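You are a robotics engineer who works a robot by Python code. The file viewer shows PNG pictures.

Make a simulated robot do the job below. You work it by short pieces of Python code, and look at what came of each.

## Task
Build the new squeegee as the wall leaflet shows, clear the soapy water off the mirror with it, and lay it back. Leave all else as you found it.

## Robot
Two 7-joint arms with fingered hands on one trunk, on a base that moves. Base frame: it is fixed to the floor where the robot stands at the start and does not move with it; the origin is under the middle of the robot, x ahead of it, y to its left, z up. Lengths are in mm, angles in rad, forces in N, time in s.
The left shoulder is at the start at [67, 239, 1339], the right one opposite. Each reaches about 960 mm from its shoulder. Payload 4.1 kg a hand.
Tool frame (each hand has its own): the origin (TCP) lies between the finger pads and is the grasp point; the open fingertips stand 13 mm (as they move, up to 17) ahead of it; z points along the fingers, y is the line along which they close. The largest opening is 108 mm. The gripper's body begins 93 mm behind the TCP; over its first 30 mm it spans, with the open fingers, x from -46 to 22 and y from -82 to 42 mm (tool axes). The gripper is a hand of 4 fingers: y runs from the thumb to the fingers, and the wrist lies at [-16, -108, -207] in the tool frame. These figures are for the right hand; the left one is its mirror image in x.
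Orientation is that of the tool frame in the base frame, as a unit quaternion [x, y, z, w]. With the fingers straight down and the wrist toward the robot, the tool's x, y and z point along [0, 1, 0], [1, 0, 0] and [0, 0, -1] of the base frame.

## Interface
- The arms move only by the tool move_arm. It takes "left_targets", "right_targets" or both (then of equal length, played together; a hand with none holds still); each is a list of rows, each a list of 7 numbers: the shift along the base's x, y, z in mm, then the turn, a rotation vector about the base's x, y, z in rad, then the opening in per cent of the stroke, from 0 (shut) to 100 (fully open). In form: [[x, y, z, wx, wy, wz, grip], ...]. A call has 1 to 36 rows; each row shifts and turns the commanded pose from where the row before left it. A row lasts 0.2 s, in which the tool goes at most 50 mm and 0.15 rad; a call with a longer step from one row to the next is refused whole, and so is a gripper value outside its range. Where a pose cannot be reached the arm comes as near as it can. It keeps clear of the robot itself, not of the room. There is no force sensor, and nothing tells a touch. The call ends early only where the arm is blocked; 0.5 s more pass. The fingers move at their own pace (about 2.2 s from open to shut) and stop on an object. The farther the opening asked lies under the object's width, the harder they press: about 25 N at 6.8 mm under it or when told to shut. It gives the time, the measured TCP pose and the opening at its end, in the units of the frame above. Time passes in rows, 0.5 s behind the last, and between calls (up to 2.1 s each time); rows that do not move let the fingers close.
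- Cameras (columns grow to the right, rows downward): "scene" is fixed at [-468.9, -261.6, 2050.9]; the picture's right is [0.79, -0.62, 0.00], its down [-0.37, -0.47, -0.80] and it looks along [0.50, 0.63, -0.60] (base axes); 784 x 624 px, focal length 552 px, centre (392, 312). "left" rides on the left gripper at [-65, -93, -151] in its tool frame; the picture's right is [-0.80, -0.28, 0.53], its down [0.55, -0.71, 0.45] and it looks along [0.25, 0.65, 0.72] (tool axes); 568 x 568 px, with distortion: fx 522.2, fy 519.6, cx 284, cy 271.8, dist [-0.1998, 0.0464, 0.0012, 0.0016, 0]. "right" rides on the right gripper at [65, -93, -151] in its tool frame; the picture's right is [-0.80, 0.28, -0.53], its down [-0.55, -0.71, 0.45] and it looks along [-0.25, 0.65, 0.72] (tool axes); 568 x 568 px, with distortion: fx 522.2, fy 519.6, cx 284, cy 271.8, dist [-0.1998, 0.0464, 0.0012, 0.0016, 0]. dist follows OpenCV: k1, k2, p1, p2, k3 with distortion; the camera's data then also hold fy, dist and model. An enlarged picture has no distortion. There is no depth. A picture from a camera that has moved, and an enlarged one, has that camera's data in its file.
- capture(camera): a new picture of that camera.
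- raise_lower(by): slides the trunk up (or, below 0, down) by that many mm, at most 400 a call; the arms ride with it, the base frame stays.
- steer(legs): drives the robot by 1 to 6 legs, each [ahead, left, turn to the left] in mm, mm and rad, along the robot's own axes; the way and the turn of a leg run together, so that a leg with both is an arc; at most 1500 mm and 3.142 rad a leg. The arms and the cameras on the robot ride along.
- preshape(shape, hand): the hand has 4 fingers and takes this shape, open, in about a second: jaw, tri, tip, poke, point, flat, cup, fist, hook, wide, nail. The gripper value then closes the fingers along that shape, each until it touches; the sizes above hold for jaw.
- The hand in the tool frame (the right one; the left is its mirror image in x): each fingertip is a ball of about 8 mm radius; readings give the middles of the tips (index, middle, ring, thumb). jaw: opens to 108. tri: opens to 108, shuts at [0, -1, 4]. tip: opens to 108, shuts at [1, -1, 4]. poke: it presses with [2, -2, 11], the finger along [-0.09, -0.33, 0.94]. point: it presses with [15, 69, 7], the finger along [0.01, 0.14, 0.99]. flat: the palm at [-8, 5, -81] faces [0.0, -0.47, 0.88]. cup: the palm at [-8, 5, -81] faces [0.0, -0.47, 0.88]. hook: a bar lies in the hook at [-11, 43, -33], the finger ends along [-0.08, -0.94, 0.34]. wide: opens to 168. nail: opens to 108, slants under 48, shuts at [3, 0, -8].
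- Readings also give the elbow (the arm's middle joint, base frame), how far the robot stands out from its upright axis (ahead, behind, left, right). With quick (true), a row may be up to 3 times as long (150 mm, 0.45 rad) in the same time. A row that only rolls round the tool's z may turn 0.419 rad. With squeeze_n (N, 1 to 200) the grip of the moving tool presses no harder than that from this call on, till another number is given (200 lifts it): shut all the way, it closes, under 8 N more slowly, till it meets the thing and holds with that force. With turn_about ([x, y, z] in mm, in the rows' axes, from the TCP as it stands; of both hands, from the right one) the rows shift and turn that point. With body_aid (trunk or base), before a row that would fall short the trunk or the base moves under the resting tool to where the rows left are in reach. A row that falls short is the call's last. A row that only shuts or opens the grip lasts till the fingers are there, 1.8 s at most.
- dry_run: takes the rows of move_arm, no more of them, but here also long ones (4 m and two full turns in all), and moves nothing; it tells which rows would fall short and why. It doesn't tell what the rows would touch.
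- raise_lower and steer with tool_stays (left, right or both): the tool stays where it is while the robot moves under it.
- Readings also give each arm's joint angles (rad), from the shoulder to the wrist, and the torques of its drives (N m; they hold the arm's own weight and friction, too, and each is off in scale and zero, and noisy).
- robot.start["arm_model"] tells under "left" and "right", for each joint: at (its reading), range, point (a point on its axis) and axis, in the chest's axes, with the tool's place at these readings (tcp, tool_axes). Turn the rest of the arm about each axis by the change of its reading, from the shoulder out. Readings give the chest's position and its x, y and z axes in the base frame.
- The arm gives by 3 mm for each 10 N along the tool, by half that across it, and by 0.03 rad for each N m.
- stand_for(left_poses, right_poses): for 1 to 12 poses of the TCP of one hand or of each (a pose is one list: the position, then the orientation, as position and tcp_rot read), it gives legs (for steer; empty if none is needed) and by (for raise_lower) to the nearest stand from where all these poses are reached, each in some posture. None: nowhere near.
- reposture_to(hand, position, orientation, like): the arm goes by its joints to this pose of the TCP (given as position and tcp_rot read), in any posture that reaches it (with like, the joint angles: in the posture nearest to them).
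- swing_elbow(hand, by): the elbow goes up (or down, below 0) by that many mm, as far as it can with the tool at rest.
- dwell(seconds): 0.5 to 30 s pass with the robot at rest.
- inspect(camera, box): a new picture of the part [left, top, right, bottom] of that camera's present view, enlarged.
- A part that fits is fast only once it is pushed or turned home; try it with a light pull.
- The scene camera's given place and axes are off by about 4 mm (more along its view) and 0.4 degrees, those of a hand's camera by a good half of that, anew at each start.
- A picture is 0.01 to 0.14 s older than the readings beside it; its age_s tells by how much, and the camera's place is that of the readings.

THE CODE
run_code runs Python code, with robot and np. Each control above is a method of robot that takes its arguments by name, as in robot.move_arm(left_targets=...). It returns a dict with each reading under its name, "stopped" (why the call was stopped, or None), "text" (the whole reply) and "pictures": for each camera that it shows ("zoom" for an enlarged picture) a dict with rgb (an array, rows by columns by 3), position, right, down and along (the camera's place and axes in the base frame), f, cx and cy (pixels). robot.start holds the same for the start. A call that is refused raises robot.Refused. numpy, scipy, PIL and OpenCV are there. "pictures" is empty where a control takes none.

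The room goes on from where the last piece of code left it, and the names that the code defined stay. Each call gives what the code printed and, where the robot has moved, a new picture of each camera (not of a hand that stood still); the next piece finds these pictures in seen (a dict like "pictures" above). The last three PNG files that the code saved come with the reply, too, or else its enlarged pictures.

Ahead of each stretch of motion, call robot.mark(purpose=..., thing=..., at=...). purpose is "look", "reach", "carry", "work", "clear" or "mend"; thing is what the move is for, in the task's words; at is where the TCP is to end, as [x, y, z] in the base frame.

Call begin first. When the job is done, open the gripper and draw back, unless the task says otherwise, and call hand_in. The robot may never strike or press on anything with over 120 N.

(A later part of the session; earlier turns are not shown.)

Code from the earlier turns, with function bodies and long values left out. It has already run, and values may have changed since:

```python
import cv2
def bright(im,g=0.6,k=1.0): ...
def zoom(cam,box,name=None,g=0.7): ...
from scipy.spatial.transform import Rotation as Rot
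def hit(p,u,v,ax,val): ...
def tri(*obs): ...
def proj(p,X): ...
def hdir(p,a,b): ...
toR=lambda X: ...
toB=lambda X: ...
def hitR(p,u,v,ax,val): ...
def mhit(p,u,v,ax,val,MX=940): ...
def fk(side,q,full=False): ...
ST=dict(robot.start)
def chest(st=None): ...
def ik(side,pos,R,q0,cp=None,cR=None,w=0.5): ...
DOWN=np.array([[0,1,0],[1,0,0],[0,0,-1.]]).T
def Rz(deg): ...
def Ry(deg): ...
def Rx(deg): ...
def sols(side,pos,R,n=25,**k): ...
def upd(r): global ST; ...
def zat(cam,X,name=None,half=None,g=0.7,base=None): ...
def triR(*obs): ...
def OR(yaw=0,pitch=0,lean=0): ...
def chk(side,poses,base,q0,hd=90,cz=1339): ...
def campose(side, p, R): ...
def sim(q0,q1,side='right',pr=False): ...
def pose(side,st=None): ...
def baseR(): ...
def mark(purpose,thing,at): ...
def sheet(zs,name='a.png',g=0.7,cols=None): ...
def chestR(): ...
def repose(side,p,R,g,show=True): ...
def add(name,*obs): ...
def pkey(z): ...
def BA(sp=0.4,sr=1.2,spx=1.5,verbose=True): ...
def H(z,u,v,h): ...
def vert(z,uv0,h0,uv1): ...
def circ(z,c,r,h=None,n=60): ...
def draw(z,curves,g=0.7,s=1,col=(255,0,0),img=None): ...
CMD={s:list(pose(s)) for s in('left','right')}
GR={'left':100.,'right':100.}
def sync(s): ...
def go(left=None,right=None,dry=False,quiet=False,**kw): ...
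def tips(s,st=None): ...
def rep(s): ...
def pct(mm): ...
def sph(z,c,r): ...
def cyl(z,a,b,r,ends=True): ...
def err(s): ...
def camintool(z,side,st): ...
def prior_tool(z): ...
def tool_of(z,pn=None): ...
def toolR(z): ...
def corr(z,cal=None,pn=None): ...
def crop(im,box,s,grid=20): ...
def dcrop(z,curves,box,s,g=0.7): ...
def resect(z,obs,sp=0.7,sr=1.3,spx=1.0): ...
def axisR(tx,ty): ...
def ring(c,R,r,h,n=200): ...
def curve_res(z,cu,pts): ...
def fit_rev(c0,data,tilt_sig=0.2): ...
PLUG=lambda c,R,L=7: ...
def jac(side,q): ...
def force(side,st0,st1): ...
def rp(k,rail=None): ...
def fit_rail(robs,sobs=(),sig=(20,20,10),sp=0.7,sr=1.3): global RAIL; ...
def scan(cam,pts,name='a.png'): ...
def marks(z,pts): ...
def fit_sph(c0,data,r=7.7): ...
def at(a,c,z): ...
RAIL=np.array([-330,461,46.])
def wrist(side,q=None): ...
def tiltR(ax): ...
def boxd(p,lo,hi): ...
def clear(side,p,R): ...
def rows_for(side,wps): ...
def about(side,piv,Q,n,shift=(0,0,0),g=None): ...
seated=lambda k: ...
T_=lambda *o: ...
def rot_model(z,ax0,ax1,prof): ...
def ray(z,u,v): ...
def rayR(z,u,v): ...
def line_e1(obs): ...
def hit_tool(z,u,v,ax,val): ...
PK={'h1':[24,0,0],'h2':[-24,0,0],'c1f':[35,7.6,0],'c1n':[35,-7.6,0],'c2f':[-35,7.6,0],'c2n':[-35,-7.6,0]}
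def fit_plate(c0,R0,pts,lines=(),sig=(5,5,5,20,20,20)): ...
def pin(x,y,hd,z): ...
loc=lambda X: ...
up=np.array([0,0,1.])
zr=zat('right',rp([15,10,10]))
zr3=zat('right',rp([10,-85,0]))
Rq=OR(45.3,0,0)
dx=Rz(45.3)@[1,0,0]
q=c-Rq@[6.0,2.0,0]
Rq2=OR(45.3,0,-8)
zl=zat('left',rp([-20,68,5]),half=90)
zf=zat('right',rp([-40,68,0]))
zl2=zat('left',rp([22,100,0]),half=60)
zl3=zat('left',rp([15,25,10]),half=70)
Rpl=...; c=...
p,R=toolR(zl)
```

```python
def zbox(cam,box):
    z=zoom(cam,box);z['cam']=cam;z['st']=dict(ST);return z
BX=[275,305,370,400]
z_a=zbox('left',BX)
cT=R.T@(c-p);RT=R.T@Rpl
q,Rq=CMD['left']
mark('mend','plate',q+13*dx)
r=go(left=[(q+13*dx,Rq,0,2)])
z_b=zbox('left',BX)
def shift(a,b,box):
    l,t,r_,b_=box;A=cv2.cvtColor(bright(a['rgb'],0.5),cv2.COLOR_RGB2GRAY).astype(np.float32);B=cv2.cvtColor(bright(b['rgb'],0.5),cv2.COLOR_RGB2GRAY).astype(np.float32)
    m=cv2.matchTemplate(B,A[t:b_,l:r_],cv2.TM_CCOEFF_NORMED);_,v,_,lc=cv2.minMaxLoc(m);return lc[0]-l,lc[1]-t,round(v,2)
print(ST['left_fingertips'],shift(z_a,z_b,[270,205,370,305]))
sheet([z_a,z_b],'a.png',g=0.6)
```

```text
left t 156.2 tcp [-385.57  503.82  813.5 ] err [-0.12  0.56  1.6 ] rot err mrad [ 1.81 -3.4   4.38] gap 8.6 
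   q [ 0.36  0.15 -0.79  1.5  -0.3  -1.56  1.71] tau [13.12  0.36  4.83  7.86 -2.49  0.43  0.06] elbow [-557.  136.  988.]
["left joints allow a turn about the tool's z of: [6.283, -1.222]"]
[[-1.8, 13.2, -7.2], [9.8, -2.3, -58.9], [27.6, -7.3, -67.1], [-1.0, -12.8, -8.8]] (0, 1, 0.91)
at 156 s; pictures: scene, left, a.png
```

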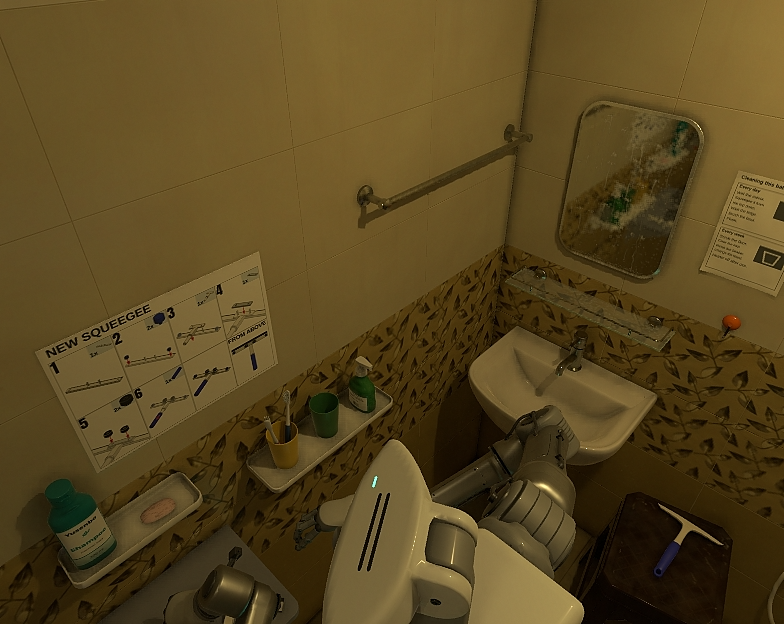

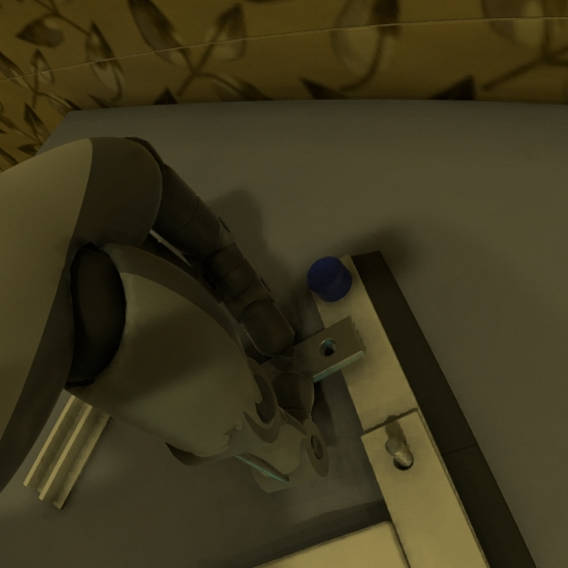

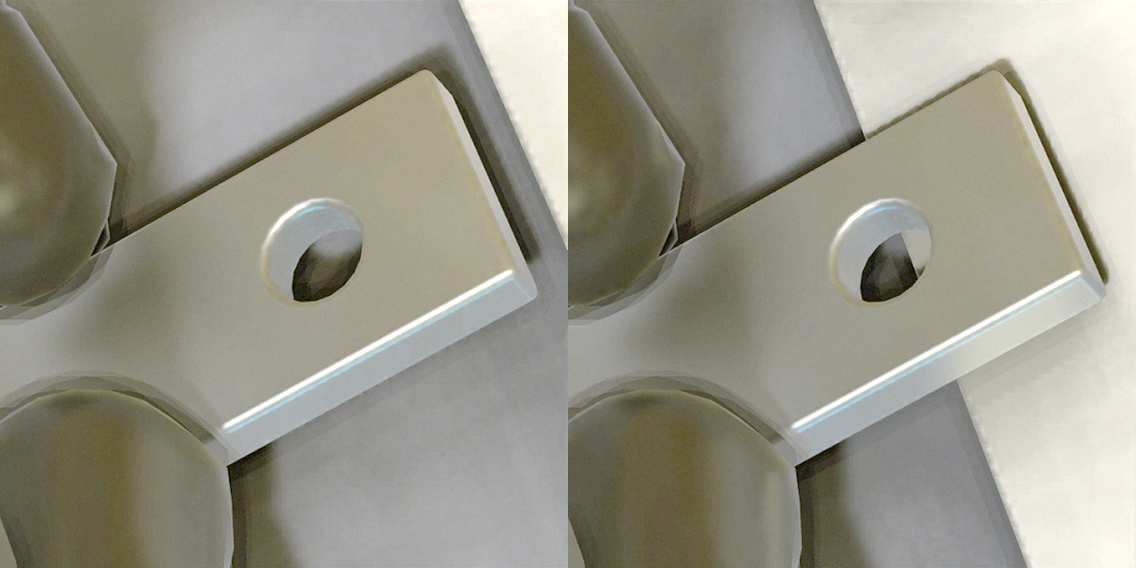

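```python
from scipy.spatial.transform import Slerp
q,Rq=CMD['left']
Rgoal=Rz(RAIL[2]-90);Rh=Rgoal@RT.T;ph=rp([0,0,21.1+4+5])-Rh@cT
print(ph,Rot.from_matrix(Rh@DOWN.T).as_euler('ZYX',degrees=True))
ss=lambda t:t*t*(3-2*t)
sl=Slerp([0,1],Rot.from_matrix([Rq,Rh]));N=18;w=[]
for i in range(1,N+1):
    t=i/N;s=ss(t);P=q+(ph-q)*s;P[2]=q[2]+(ph[2]+2-q[2])*ss(min(1,t*3.2))-2*ss(max(0,(t-0.8)/0.2))
    w.append((P,sl(s).as_matrix(),0,1))
for P,Rr,_,_ in w[:9]: print(loc(P+Rr@(cT+RT@[35,0,-4])),loc(P+Rr@(cT+RT@[-35,0,-4])))
go(left=w,dry=True)
```

```text
[-317.17  468.36  834.79] [45.31 -1.64 -3.02]
[ 2.35 67.83  7.84] [-67.37  68.83   1.73]
[ 3.04 64.81 12.93] [-66.6   68.59   6.91]
[ 4.03 60.07 19.35] [-65.25  68.21  13.49]
[ 5.14 53.88 25.43] [-63.26  67.68  19.8 ]
[ 6.21 46.5  29.49] [-60.52  66.94  24.16]
[ 7.09 38.22 30.19] [-56.99  65.96  25.24]
[ 7.66 29.37 30.01] [-52.64  64.63  25.51]
[ 7.84 20.25 29.8 ] [-47.53  62.9   25.81]
[ 7.61 11.18 29.57] [-41.77  60.68  26.13]
18 rows; every row is in reach
left fingertips at the last pose, as now bent (base frame): [[-375.0, 426.0, 844.0], [-398.0, 420.0, 895.0], [-414.0, 427.0, 901.0], [-391.0, 405.0, 845.0]]
at 156 s; pictures: scene
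```

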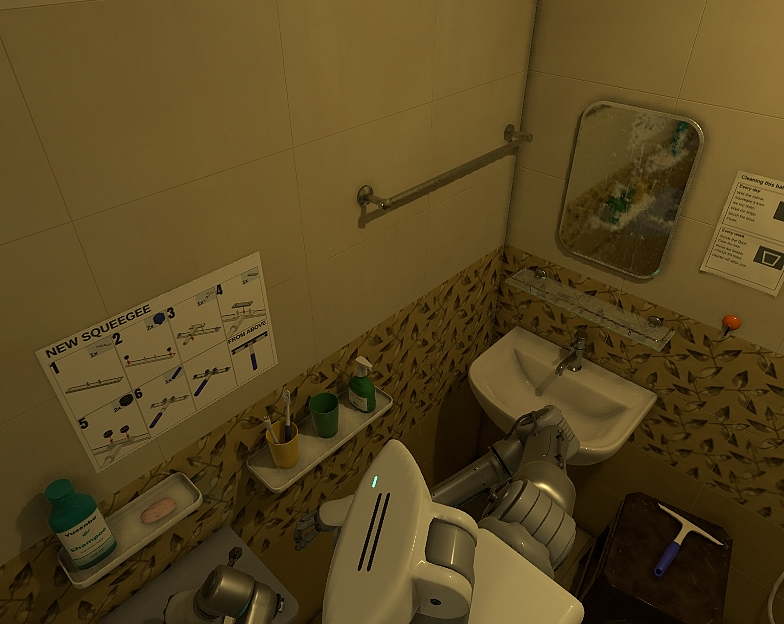

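```python
mark('carry','plate',ph-[0,0,18])
r=go(left=w)
z_b=zbox('left',BX)
print(ST['left_fingertips'],shift(z_a,z_b,[270,205,370,305]))
zl2=zat('left',rp([10,-100,0]),half=60);zl3=zat('left',rp([0,100,0]),half=60);zr=zat('right',rp([3,0,22]))
sheet([z_b,marks(zr,['stud1','stud2','seam2','seamFo'])],'a.png',g=0.6);sheet([marks(zl2,['lipN','rNB','seam4']),marks(zl3,['lipF','rFB'])],'b.png')
```

```text
left t 160.1 tcp [-318.6   469.55  835.2 ] err [-1.43  1.19  0.41] rot err mrad [-3.9  -5.89  1.52] gap 8.6 
   q [ 0.63  0.61 -1.2   1.77  0.47 -0.81  0.64] tau [15.5   5.69  9.51  6.68 -1.75  0.96  0.21] elbow [-703.  219. 1090.]
["left joints allow a turn about the tool's z of: [0.524, -2.094]"]
[[-1.8, 13.2, -7.2], [9.8, -2.3, -58.9], [27.6, -7.3, -67.1], [-1.0, -12.8, -8.8]] (3, 0, 0.84)
at 160 s; pictures: scene, left, a.png, b.png
```

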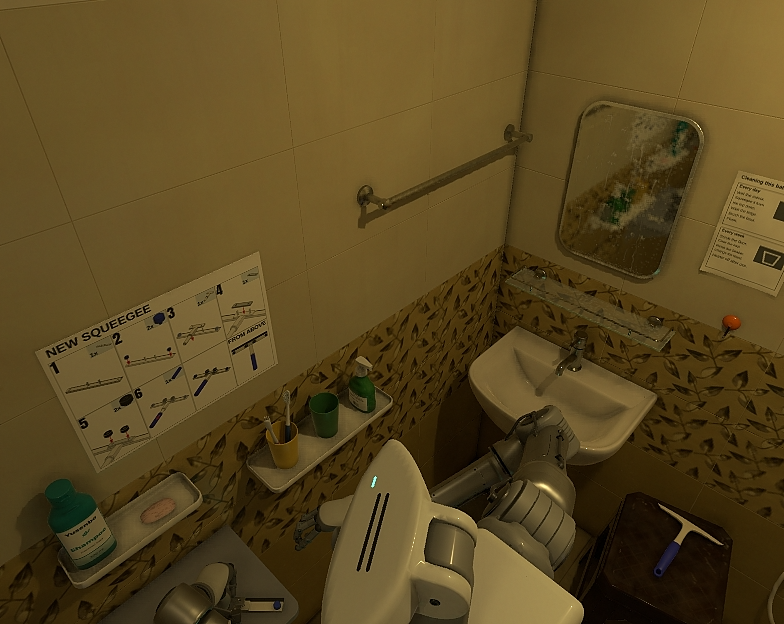

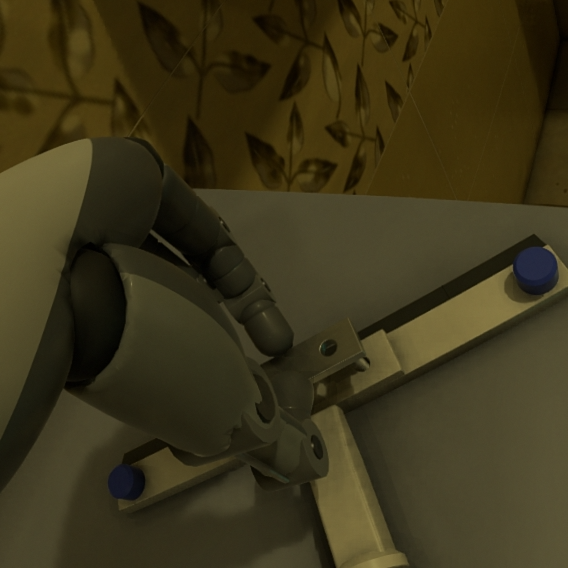

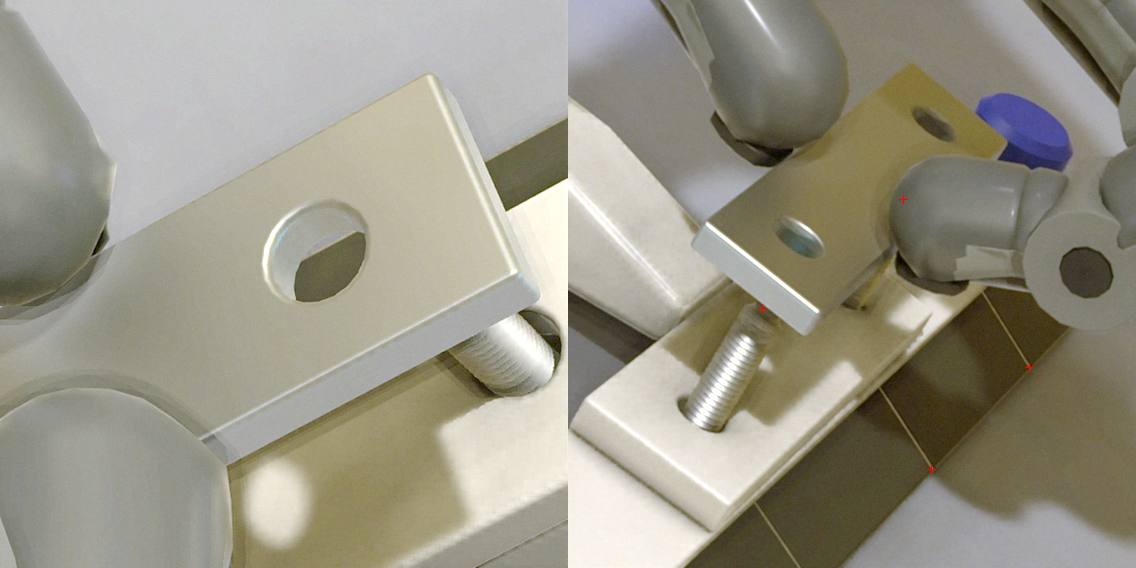

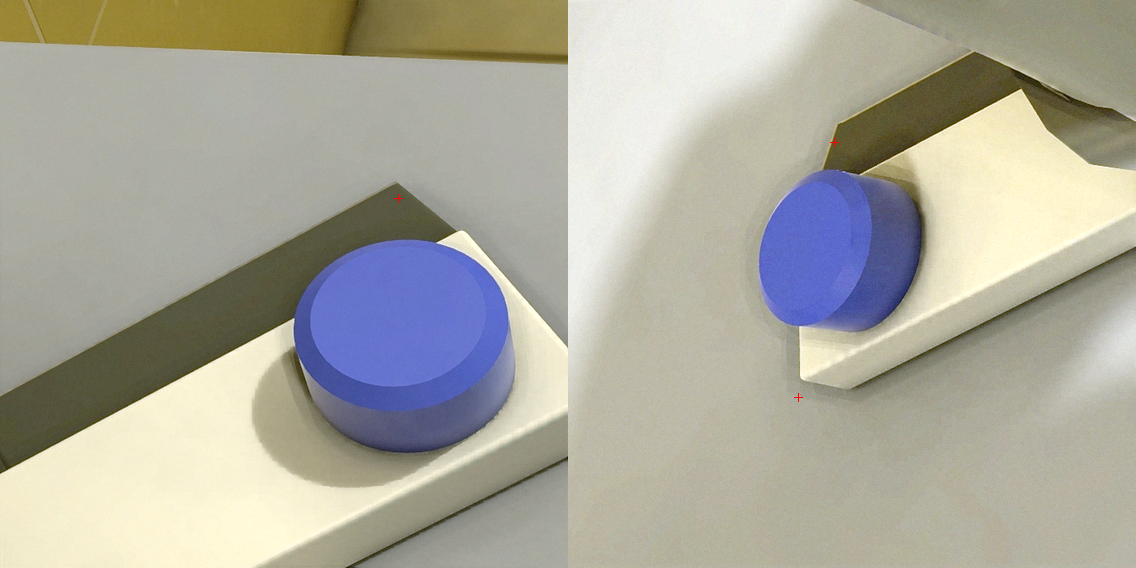

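```python
zr3=zat('right',rp([10,-85,0]))
def mm(z,X): return proj(corr(z),toB(X)).round(1)
print([ (k,mm(zr3,rp(k))) for k in ['rNB','lipN','seam4']])
sheet([marks(zr3,['rNB','lipN','seam4']),cv2.resize(bright(zr['rgb'],0.6)[200:484,60:344],None,fx=2,fy=2,interpolation=cv2.INTER_CUBIC)],'a.png')
```

```text
[('rNB', array([ -2.2, 241.4])), ('lipN', array([254.6, 490.2])), ('seam4', array([436.5, 298.4]))]
at 160 s; pictures: a.png
```

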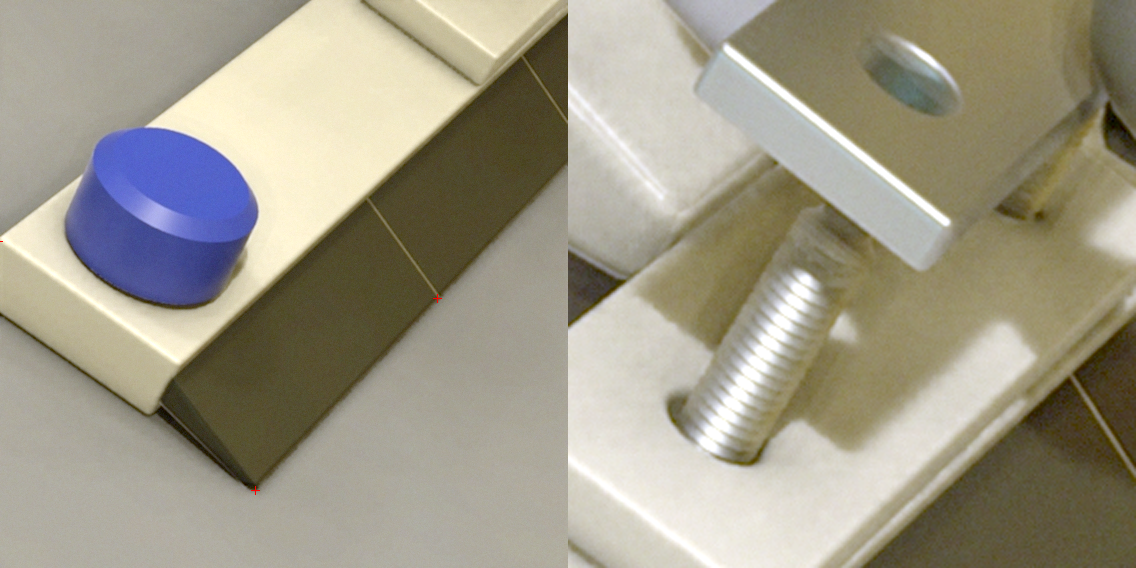

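```python
fit_rail([(zl2,'lipN',395,182),(zl2,'rNF',461,231),(zl3,'lipF',270,123),(zl3,'rFB',233,378),(zr,'seam2',364,469),(zr,'seamFo',461,368),(zr3,'lipN',256,489),(zr3,'seam4',440,298),(zr3,'rNB',0,240)],sig=(0.3,0.3,0.15),sp=1.0)
p,R=toolR(zl2);print(p,CMD['left'][0])
for k in ['c1f','c2f']: PK[k][1]=7.8
for k in ['c1n','c2n']: PK[k][1]=-7.8
c,Rpl=fit_plate(rp([0,0,30]),Rz(RAIL[2]-90),[(z_b,'h1',316,251),(z_b,'c1f',430,72),(z_b,'c1n',521,273),(zr,'h1',231,237),(zr,'h2',365,124),(zr,'c2n',344,63),(zr,'c1n',138,221),(zr,'c1f',253,313),(zr,'c2f',440,143)],
  [(z_b,'c1n','c2n',222,428),(z_b,'c1f','c2f',100,250)],sig=(10,10,10,20,20,20))
print(loc(c),Rot.from_matrix(Rz(RAIL[2]-90).T@Rpl).as_euler('ZYX',degrees=True),R.T@(c-p))
for k in ('h1','h2'): print(k,loc(c+Rpl@PK[k]))
print(loc(T_((z_b,316,251),(zr,231,237))[0]))
cs=[ring(rp('stud2')+[0,0,h],np.eye(3),3,0) for h in (-16,-1.2)]+[ring(rp('stud2'),np.eye(3),1.8,0)]
sheet([draw(z_b,cs),draw(zr,cs)],'a.png')
```

```text
left [-1.46 -0.89 -0.07 -0.09  0.04  0.51]
right [-0.84  0.2  -1.51 -0.11 -0.2  -0.28]
RAIL [-319.23  473.56   43.33] res [ 0.4  0.2 -0.2 -0.3 -0.7  1.4  0.5 -0.7 -0.   0.8  0.3 -0.3  0.1 -0.4 -2.5 -0.3  0.6  0.3]
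[-320.65  468.34  835.52] [-317.17  468.36  834.79]
res [-1.7  1.5  0.9 -3.9 -2.4 -2.6 -1.3  0.6  0.2  1.   0.1  0.  -2.   0.6 -1.7 -0.7  0.1 -1.3  0.1  0.4]
[-1.92  3.18 29.97] [ 0.92  1.21 -1.31] [ 5.78  2.98 -2.35]
h1 [ -1.54 -20.81  29.46]
h2 [-2.31 27.18 30.47]
[ -1.5  -20.93  29.61]
at 160 s; pictures: a.png
```

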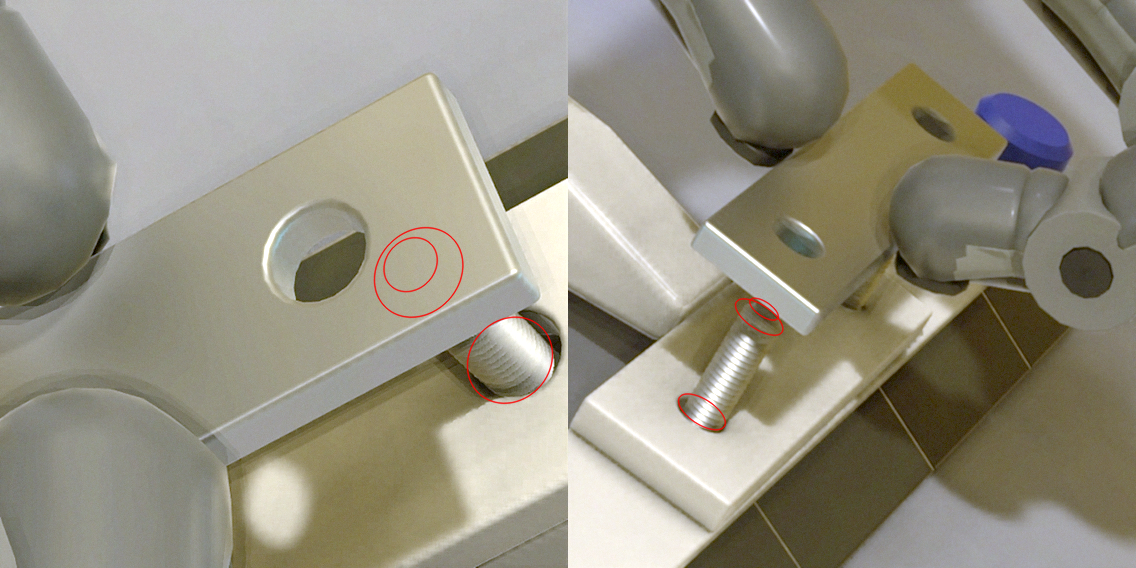

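```python
CMD['left'][0]=p.copy()
Q=Rz(RAIL[2]-90)@Rpl.T
tgt=rp([0.2,-0.1,27.0])
r=go(left=about('left',c,Q,2,tgt-c,0))
z_b=zbox('left',BX)
print(ST['left_fingertips'],shift(z_a,z_b,[270,205,370,305]))
zl2=zat('left',rp([10,-100,0]),half=60);zl3=zat('left',rp([0,100,0]),half=60);zr=zat('right',rp([3,0,22]));zr3=zat('right',rp([10,-80,0]))
sheet([z_b,marks(zr,['stud1','stud2','seam2','seamFo'])],'a.png',g=0.6);sheet([marks(zl2,['lipN','rNF']),marks(zl3,['lipF','rFB']),marks(zr3,['lipN','seam4'])],'b.png')
```

```text
left t 161.0 tcp [-316.28  466.78  834.5 ] err [ 0.61 -0.6   1.88] rot err mrad [0.2  2.72 5.47] gap 8.6 
   q [ 0.62  0.61 -1.2   1.77  0.47 -0.77  0.62] tau [15.03  5.36  9.3   6.25 -1.56  1.36  0.18] elbow [-704.  216. 1087.]
["left joints allow a turn about the tool's z of: [0.524, -2.094]"]
[[-1.8, 13.2, -7.2], [9.8, -2.3, -58.9], [27.6, -7.3, -67.1], [-1.0, -12.8, -8.8]] (3, 0, 0.71)
at 161 s; pictures: scene, left, a.png, b.png
```

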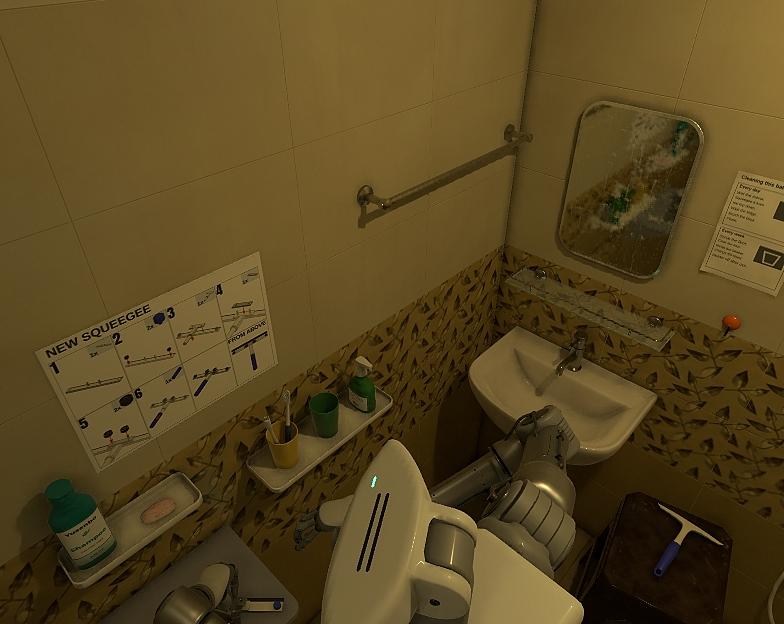

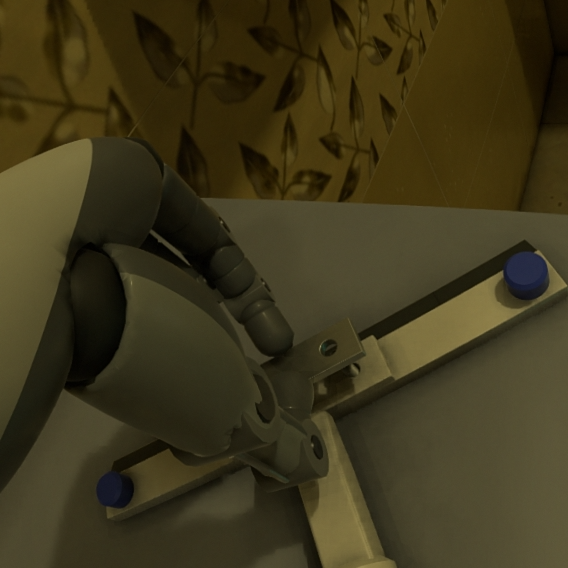

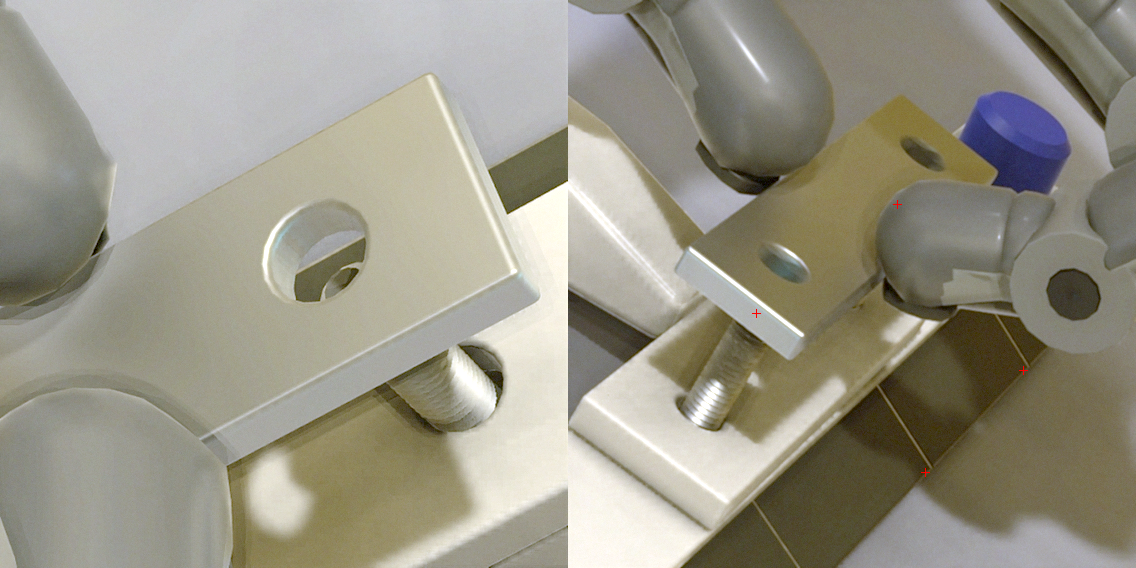

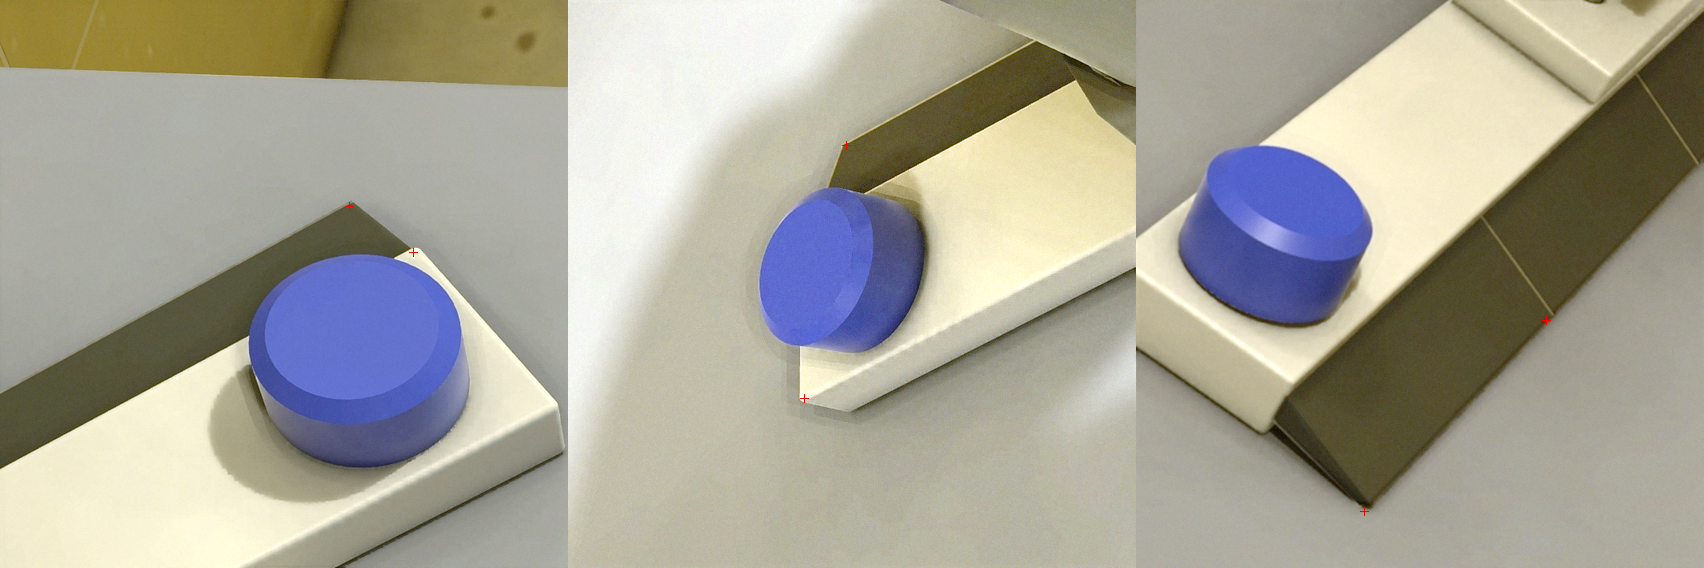

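```python
fit_rail([(zl2,'lipN',351,201),(zl2,'rNF',416,248),(zl2,'rNB',556,402),(zl3,'lipF',276,145),(zl3,'rFB',233,399),(zr,'seam2',364,469),(zr,'seamFo',461,368),(zr3,'lipN',234,508),(zr3,'seam4',418,316)],sig=(0.2,0.2,0.1),sp=1.0)
p,R=toolR(zl2);print(p,CMD['left'][0])
c,Rpl=fit_plate(rp([0,0,27]),Rz(RAIL[2]-90),[(z_b,'h1',316,251),(z_b,'c1f',430,72),(z_b,'c1n',521,273),(zr,'h1',216,263),(zr,'h2',355,154),(zr,'c2n',333,95),(zr,'c1n',121,246),(zr,'c1f',237,338),(zr,'c2f',429,172)],
  [(z_b,'c1n','c2n',222,428),(z_b,'c1f','c2f',100,250)],sig=(10,10,10,20,20,20))
print(loc(c),Rot.from_matrix(Rz(RAIL[2]-90).T@Rpl).as_euler('ZYX',degrees=True),R.T@(c-p))
for k in ('h1','h2'): print(k,loc(c+Rpl@PK[k]))
S2=rp([0.2,-24.05,21.1])
cs=[ring(S2+[0,0,h],np.eye(3),3,0) for h in (-16,-1.2)]+[ring(S2,np.eye(3),1.8,0)]
sheet([draw(z_b,cs),draw(zr,cs)],'a.png')
```

```text
left [-0.09  0.31 -0.7   0.25 -0.15 -0.8 ]
right [-0.56 -0.01 -1.07 -0.23 -0.42  0.8 ]
RAIL [-319.21  473.55   43.33] res [ 0.7 -0.1 -0.5 -1.1 -0.1  2.2 -0.5 -0.1  0.5 -0.1 -0.4  0.5  0.1 -0.6  1.2 -0.5 -1.1  0.6]
[-317.13  466.44  833.2 ] [-316.89  467.37  832.62]
res [-1.2  1.2  1.4 -4.7 -1.5 -3.5 -0.5  0.4 -0.5  0.9  0.5 -0.6 -0.8  0.9 -0.2 -1.4  1.5 -0.3  0.6  0.9]
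[-0.85 -0.71 27.84] [ 0.21  0.32 -0.22] [ 5.65  2.76 -2.58]
h1 [ -0.76 -24.71  27.71]
h2 [-0.94 23.29 27.98]
at 161 s; pictures: a.png
```

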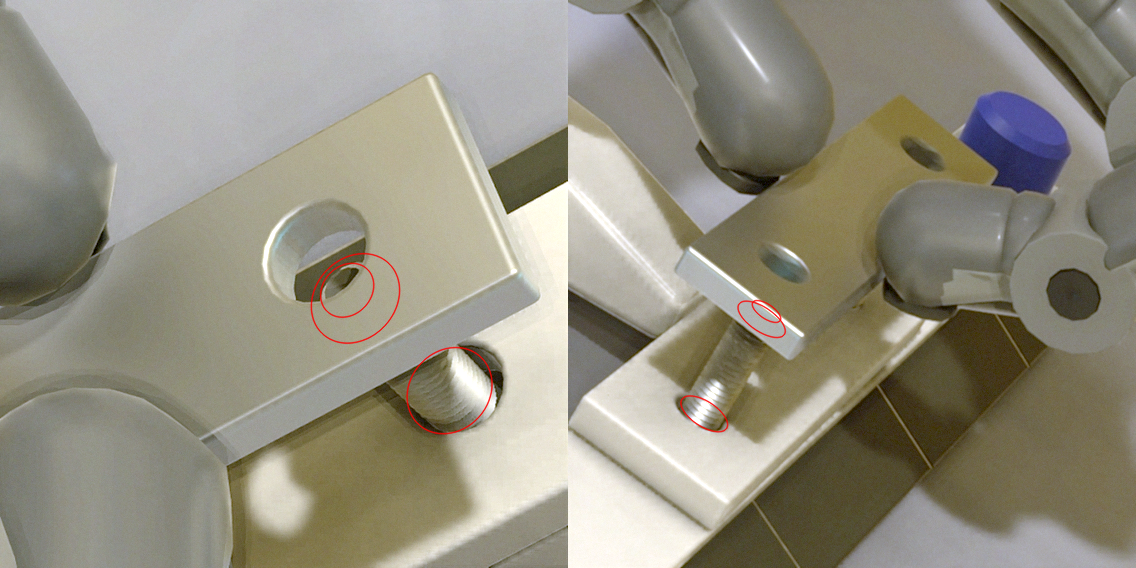

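```python
q,Rq=CMD['left'];Lr=Rz(RAIL[2])
r=go(left=[(q+Lr@[0.95,0.4,-1.0],Rq,0,1),(q+Lr@[0.95,0.4,-3.3],Rq,0,2)])
z_b=zbox('left',BX)
print(ST['left_fingertips'],shift(z_a,z_b,[270,205,370,305]))
zl2=zat('left',rp([10,-100,0]),half=60);zl3=zat('left',rp([0,100,0]),half=60);zr=zat('right',rp([3,0,22]));zr3=zat('right',rp([10,-80,0]))
sheet([z_b,marks(zr,['stud1','stud2','seam2','seamFo'])],'a.png',g=0.6);sheet([marks(zl2,['lipN','rNF']),marks(zl3,['lipF','rFB']),marks(zr3,['lipN','seam4'])],'b.png')
```

```text
left t 162.8 tcp [-313.96  467.44  830.1 ] err [ 2.52 -0.88  0.78] rot err mrad [0.2  2.72 5.47] gap 8.0 
   q [ 0.62  0.61 -1.2   1.76  0.47 -0.77  0.62] tau [15.02  5.12  8.88  6.85 -1.62  1.17  0.13] elbow [-700.  214. 1084.]
["left joints allow a turn about the tool's z of: [0.524, -2.094]"]
[[-2.8, 13.8, -6.8], [9.8, -2.3, -58.9], [26.5, -6.0, -66.4], [-0.7, -13.4, -8.4]] (-151, -27, 0.63)
at 163 s; pictures: scene, left, a.png, b.png
```

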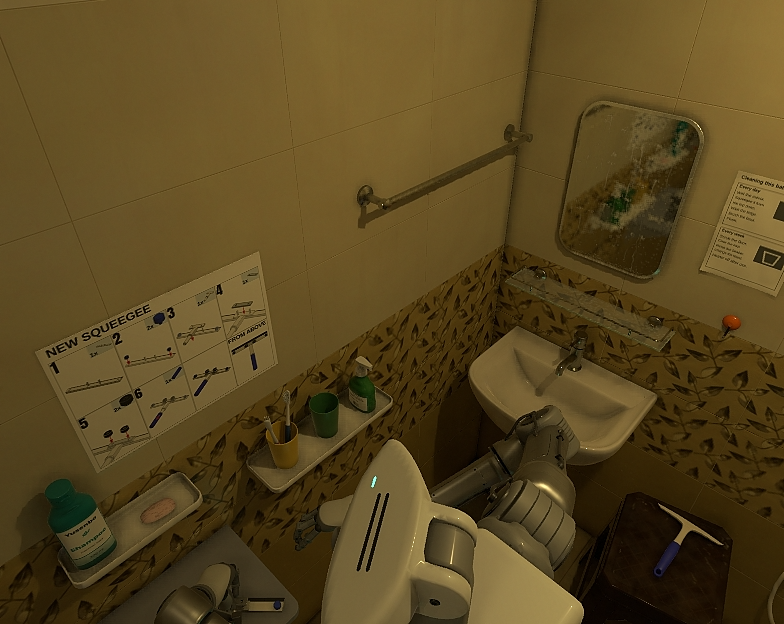

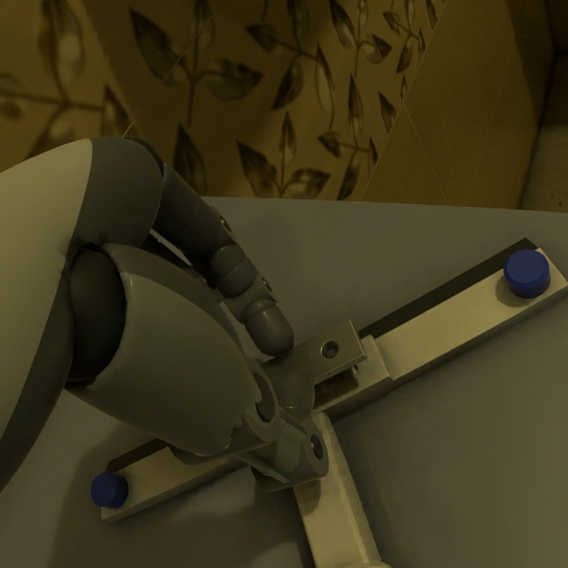

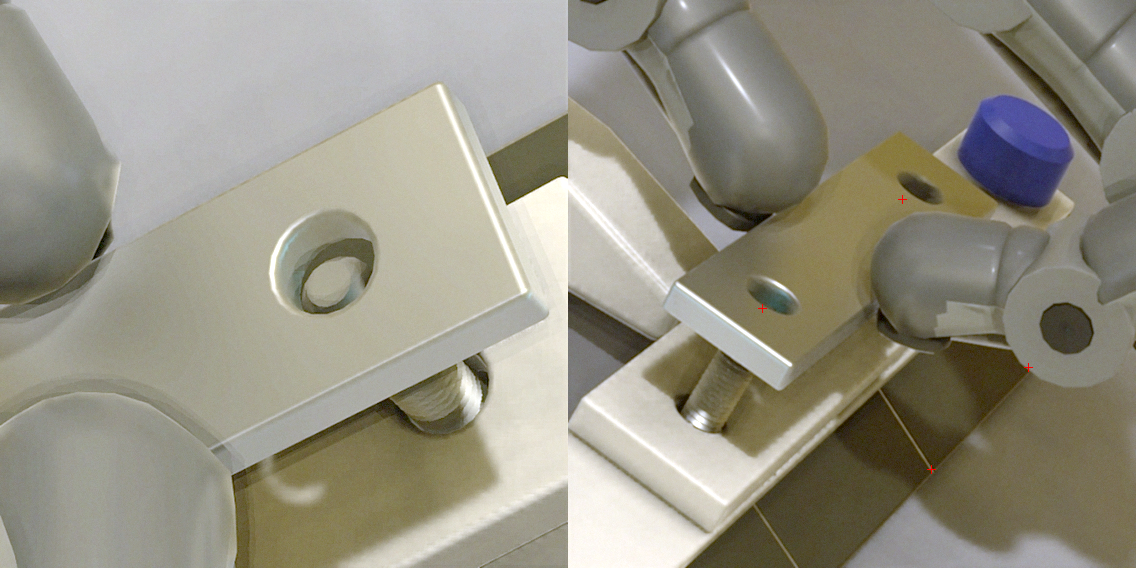

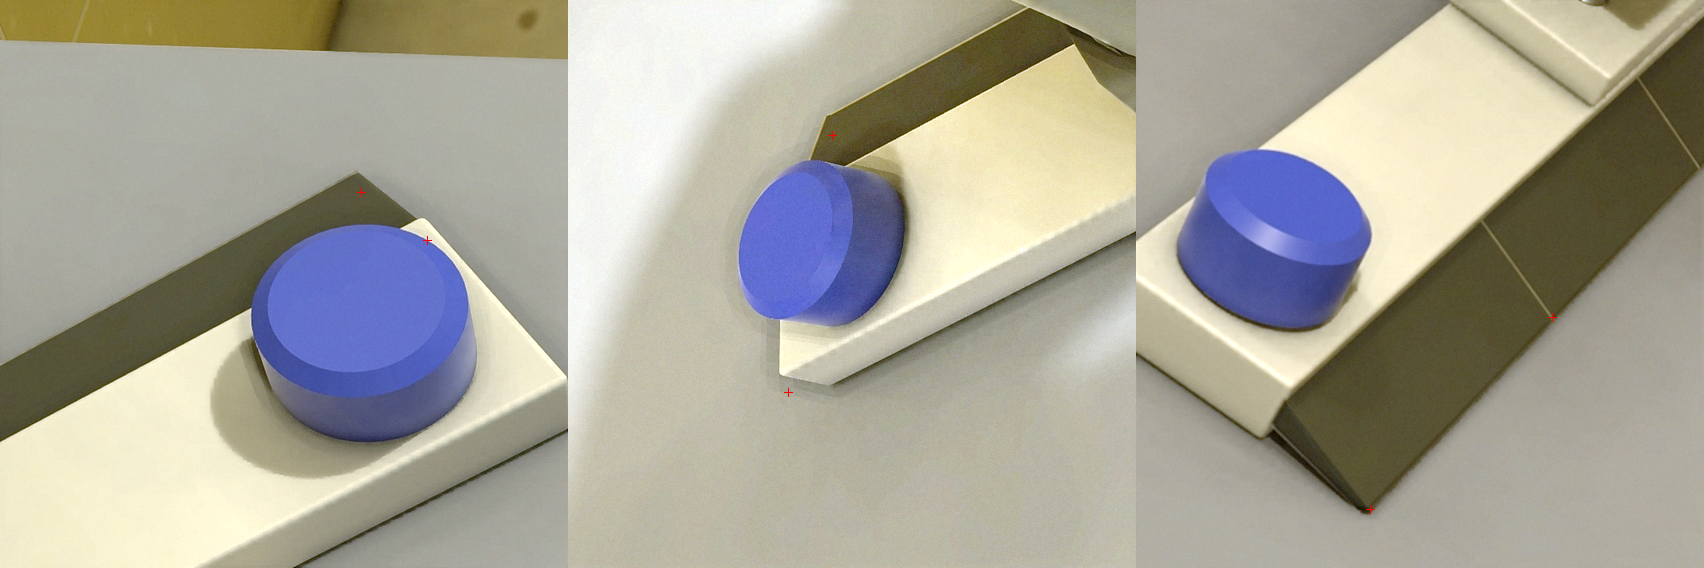

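```python
fit_rail([(zl2,'lipN',357,172),(zl2,'rNF',423,219),(zl2,'rNB',565,377),(zl3,'lipF',260,114),(zl3,'rFB',213,374),(zr,'seam2',365,472),(zr3,'lipN',232,514),(zr3,'seam4',418,321)],sig=(0.3,0.3,0.15),sp=1.0)
p,R=toolR(zl2);print(p,CMD['left'][0])
c,Rpl=fit_plate(rp([0,0,24]),Rz(RAIL[2]-90),[(z_b,'h1',324,262),(z_b,'c1f',441,82),(z_b,'c1n',530,292),(zr,'h1',206,296),(zr,'h2',352,187),(zr,'c2n',330,130),(zr,'c1n',109,281),(zr,'c1f',225,366)],
  [(z_b,'c1n','c2n',226,443),(z_b,'c1f','c2f',110,250)],sig=(10,10,10,20,20,20))
print(loc(c),Rot.from_matrix(Rz(RAIL[2]-90).T@Rpl).as_euler('ZYX',degrees=True),R.T@(c-p))
for k in ('h1','h2'): print(k,loc(c+Rpl@PK[k]))
```

```text
left [-1.18 -0.81 -1.36  0.   -0.43  0.21]
right [-1.48  0.36 -1.41 -0.59 -1.06  0.05]
RAIL [-319.04  473.55   43.25] res [ 0.1 -0.3 -0.7 -0.8  0.5  1.6 -0.9  3.1  0.9 -1.2 -0.1  0.5  1.3 -0.6 -1.6  0.2]
[-315.96  467.38  829.76] [-316.47  468.32  829.32]
res [-1.2  1.9 -0.  -4.4 -0.  -1.9 -1.2 -0.5  0.1  0.5  1.8 -0.3 -2.6  0.8  0.  -0.1  0.2  1.1]
[ 0.32 -0.84 24.15] [-0.96  0.61  2.92] [ 5.56  2.55 -2.33]
h1 [ -0.08 -24.83  23.89]
h2 [ 0.72 23.16 24.41]
at 163 s; pictures: none, as the robot has not moved
```

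```python
q,Rq=CMD['left'];Lr=Rz(RAIL[2])
Q=Rz(0.4);d=Lr@[0.0,0.3,0]
q1=c+Q@(q-c)+d
st0=dict(ST)
r=go(left=[(q1-2*up,Q@Rq,0,2),(q1-7*up,Q@Rq,0,3)])
z_b=zbox('left',BX)
print(ST['left_fingertips'],force('left',st0,ST))
zr=zat('right',rp([3,0,18]))
sheet([z_b,marks(zr,['stud1','stud2','seam2','seamFo'])],'a.png',g=0.6)
```

```text
left t 164.1 tcp [-314.04  467.55  822.9 ] err [ 2.61 -0.99  0.58] rot err mrad [ 0.19  2.72 -1.51] gap 9.7 
   q [ 0.61  0.6  -1.21  1.74  0.46 -0.75  0.61] tau [14.33  5.04  8.78  6.07 -1.72  1.21  0.18] elbow [-700.  215. 1082.]
["left joints allow a turn about the tool's z of: [0.524, -2.094]"]
[[-2.8, 13.8, -6.8], [9.8, -2.3, -58.9], [26.5, -6.0, -66.4], [-0.9, -12.5, -8.7]] [-1.23 -1.76  2.17]
at 164 s; pictures: scene, left, a.png
```

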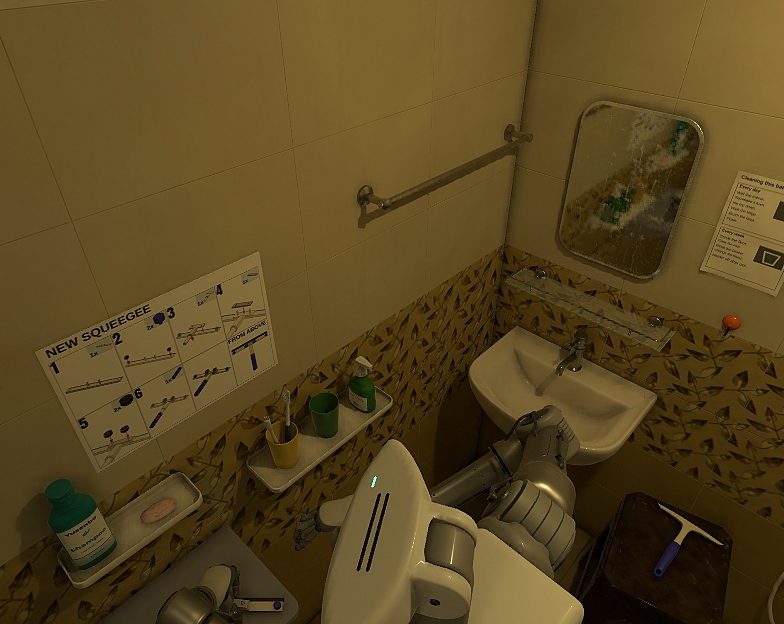

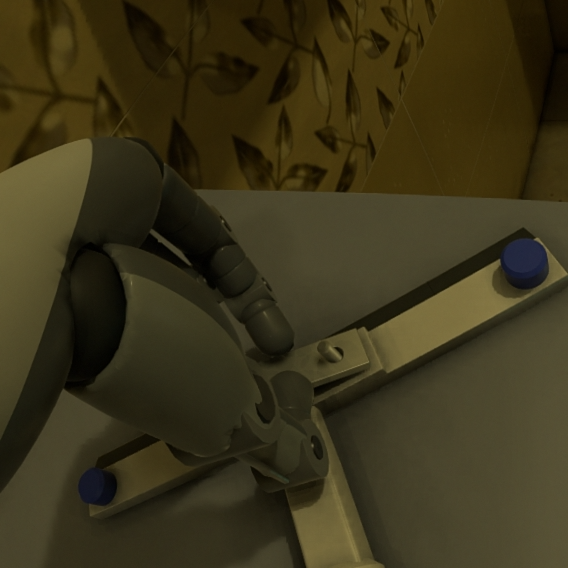

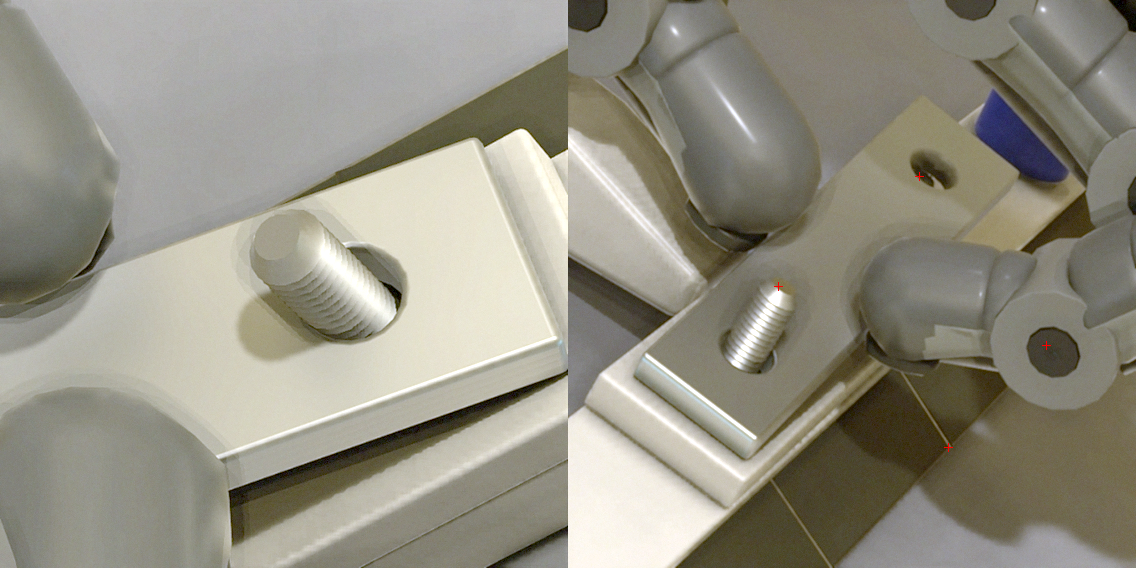

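```python
q,Rq=CMD['left']
st0=dict(ST)
r=go(left=[(q-4*up+Lr@[0,0.3,0],Rq,0,3)])
z_b=zbox('left',BX)
print(ST['left_fingertips'],force('left',st0,ST))
zr=zat('right',rp([3,0,18]))
sheet([z_b,marks(zr,['stud1','stud2','seam2','seamFo'])],'a.png',g=0.6)
```

```text
left t 164.8 tcp [-314.61  468.45  819.8 ] err [ 2.24 -0.32  1.48] rot err mrad [-0.71  0.94 -1.54] gap 9.9 
   q [ 0.61  0.59 -1.21  1.72  0.46 -0.74  0.61] tau [14.52  4.61  8.88  6.33 -1.79  1.31  0.19] elbow [-695.  210. 1081.]
["left joints allow a turn about the tool's z of: [0.524, -1.92]"]
[[-2.8, 13.8, -6.8], [9.8, -2.3, -58.9], [26.5, -6.0, -66.4], [-0.9, -12.5, -8.7]] [-0.44 -0.24 -0.22]
at 165 s; pictures: scene, left, a.png
```

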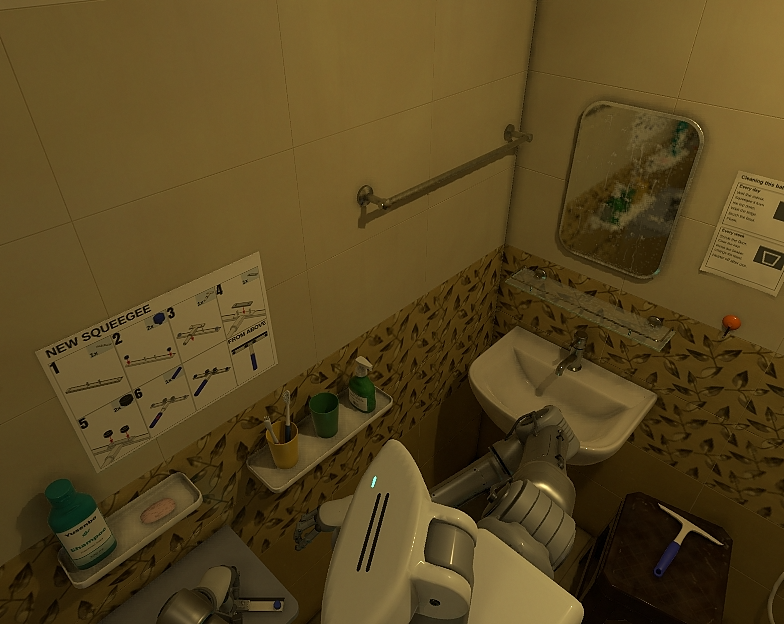

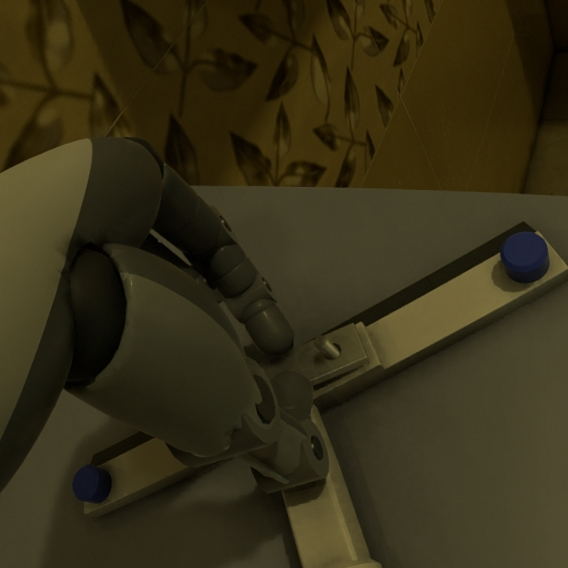

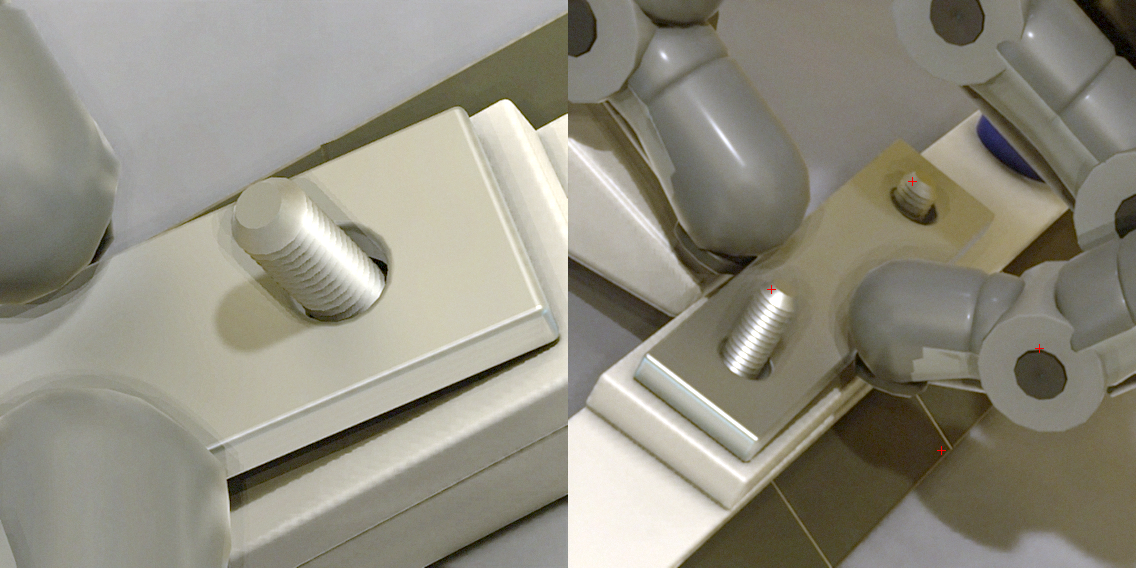

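```python
q,Rq=CMD['left']
NUT1=np.array([-554.1,472.0,819.2]);NUT2=np.array([-592.1,471.8,819.6])
mark('clear','plate',q+25*up)
r=go(left=[(q,Rq,pct(26),1),(q+28*up,Rq,pct(30),2)],quiet=True)
zr=zat('right',rp([3,0,15]))
mark('reach','thumb nut',NUT1)
r=go(left=[(NUT1+[0,0,36],OR(22,5,0),pct(60),9)])
r=upd(robot.preshape(shape='tri',hand='left'));GR['left']=100
zl=zat('left',(NUT1+NUT2)/2,half=80)
sheet([zr,draw(zl,[circ(NUT1,10.5) if False else ring(NUT1,np.eye(3),10,0),ring(NUT2,np.eye(3),10,0)])],'a.png',g=0.55)
```

```text
["left joints allow a turn about the tool's z of: [0.524, -2.094]"]
left t 169.1 tcp [-552.56  472.97  856.4 ] err [1.54 0.97 1.2 ] rot err mrad [ 2.62 -6.7   0.04] gap 60.1 
   q [ 0.23  0.64 -0.79  1.91 -0.1  -1.39  1.36] tau [10.41  7.19  7.96  7.1  -2.04  0.43  0.17] elbow [-739.   89. 1035.]
["left joints allow a turn about the tool's z of: [1.571, -1.571]"]
at 170 s; pictures: scene, left, a.png
```

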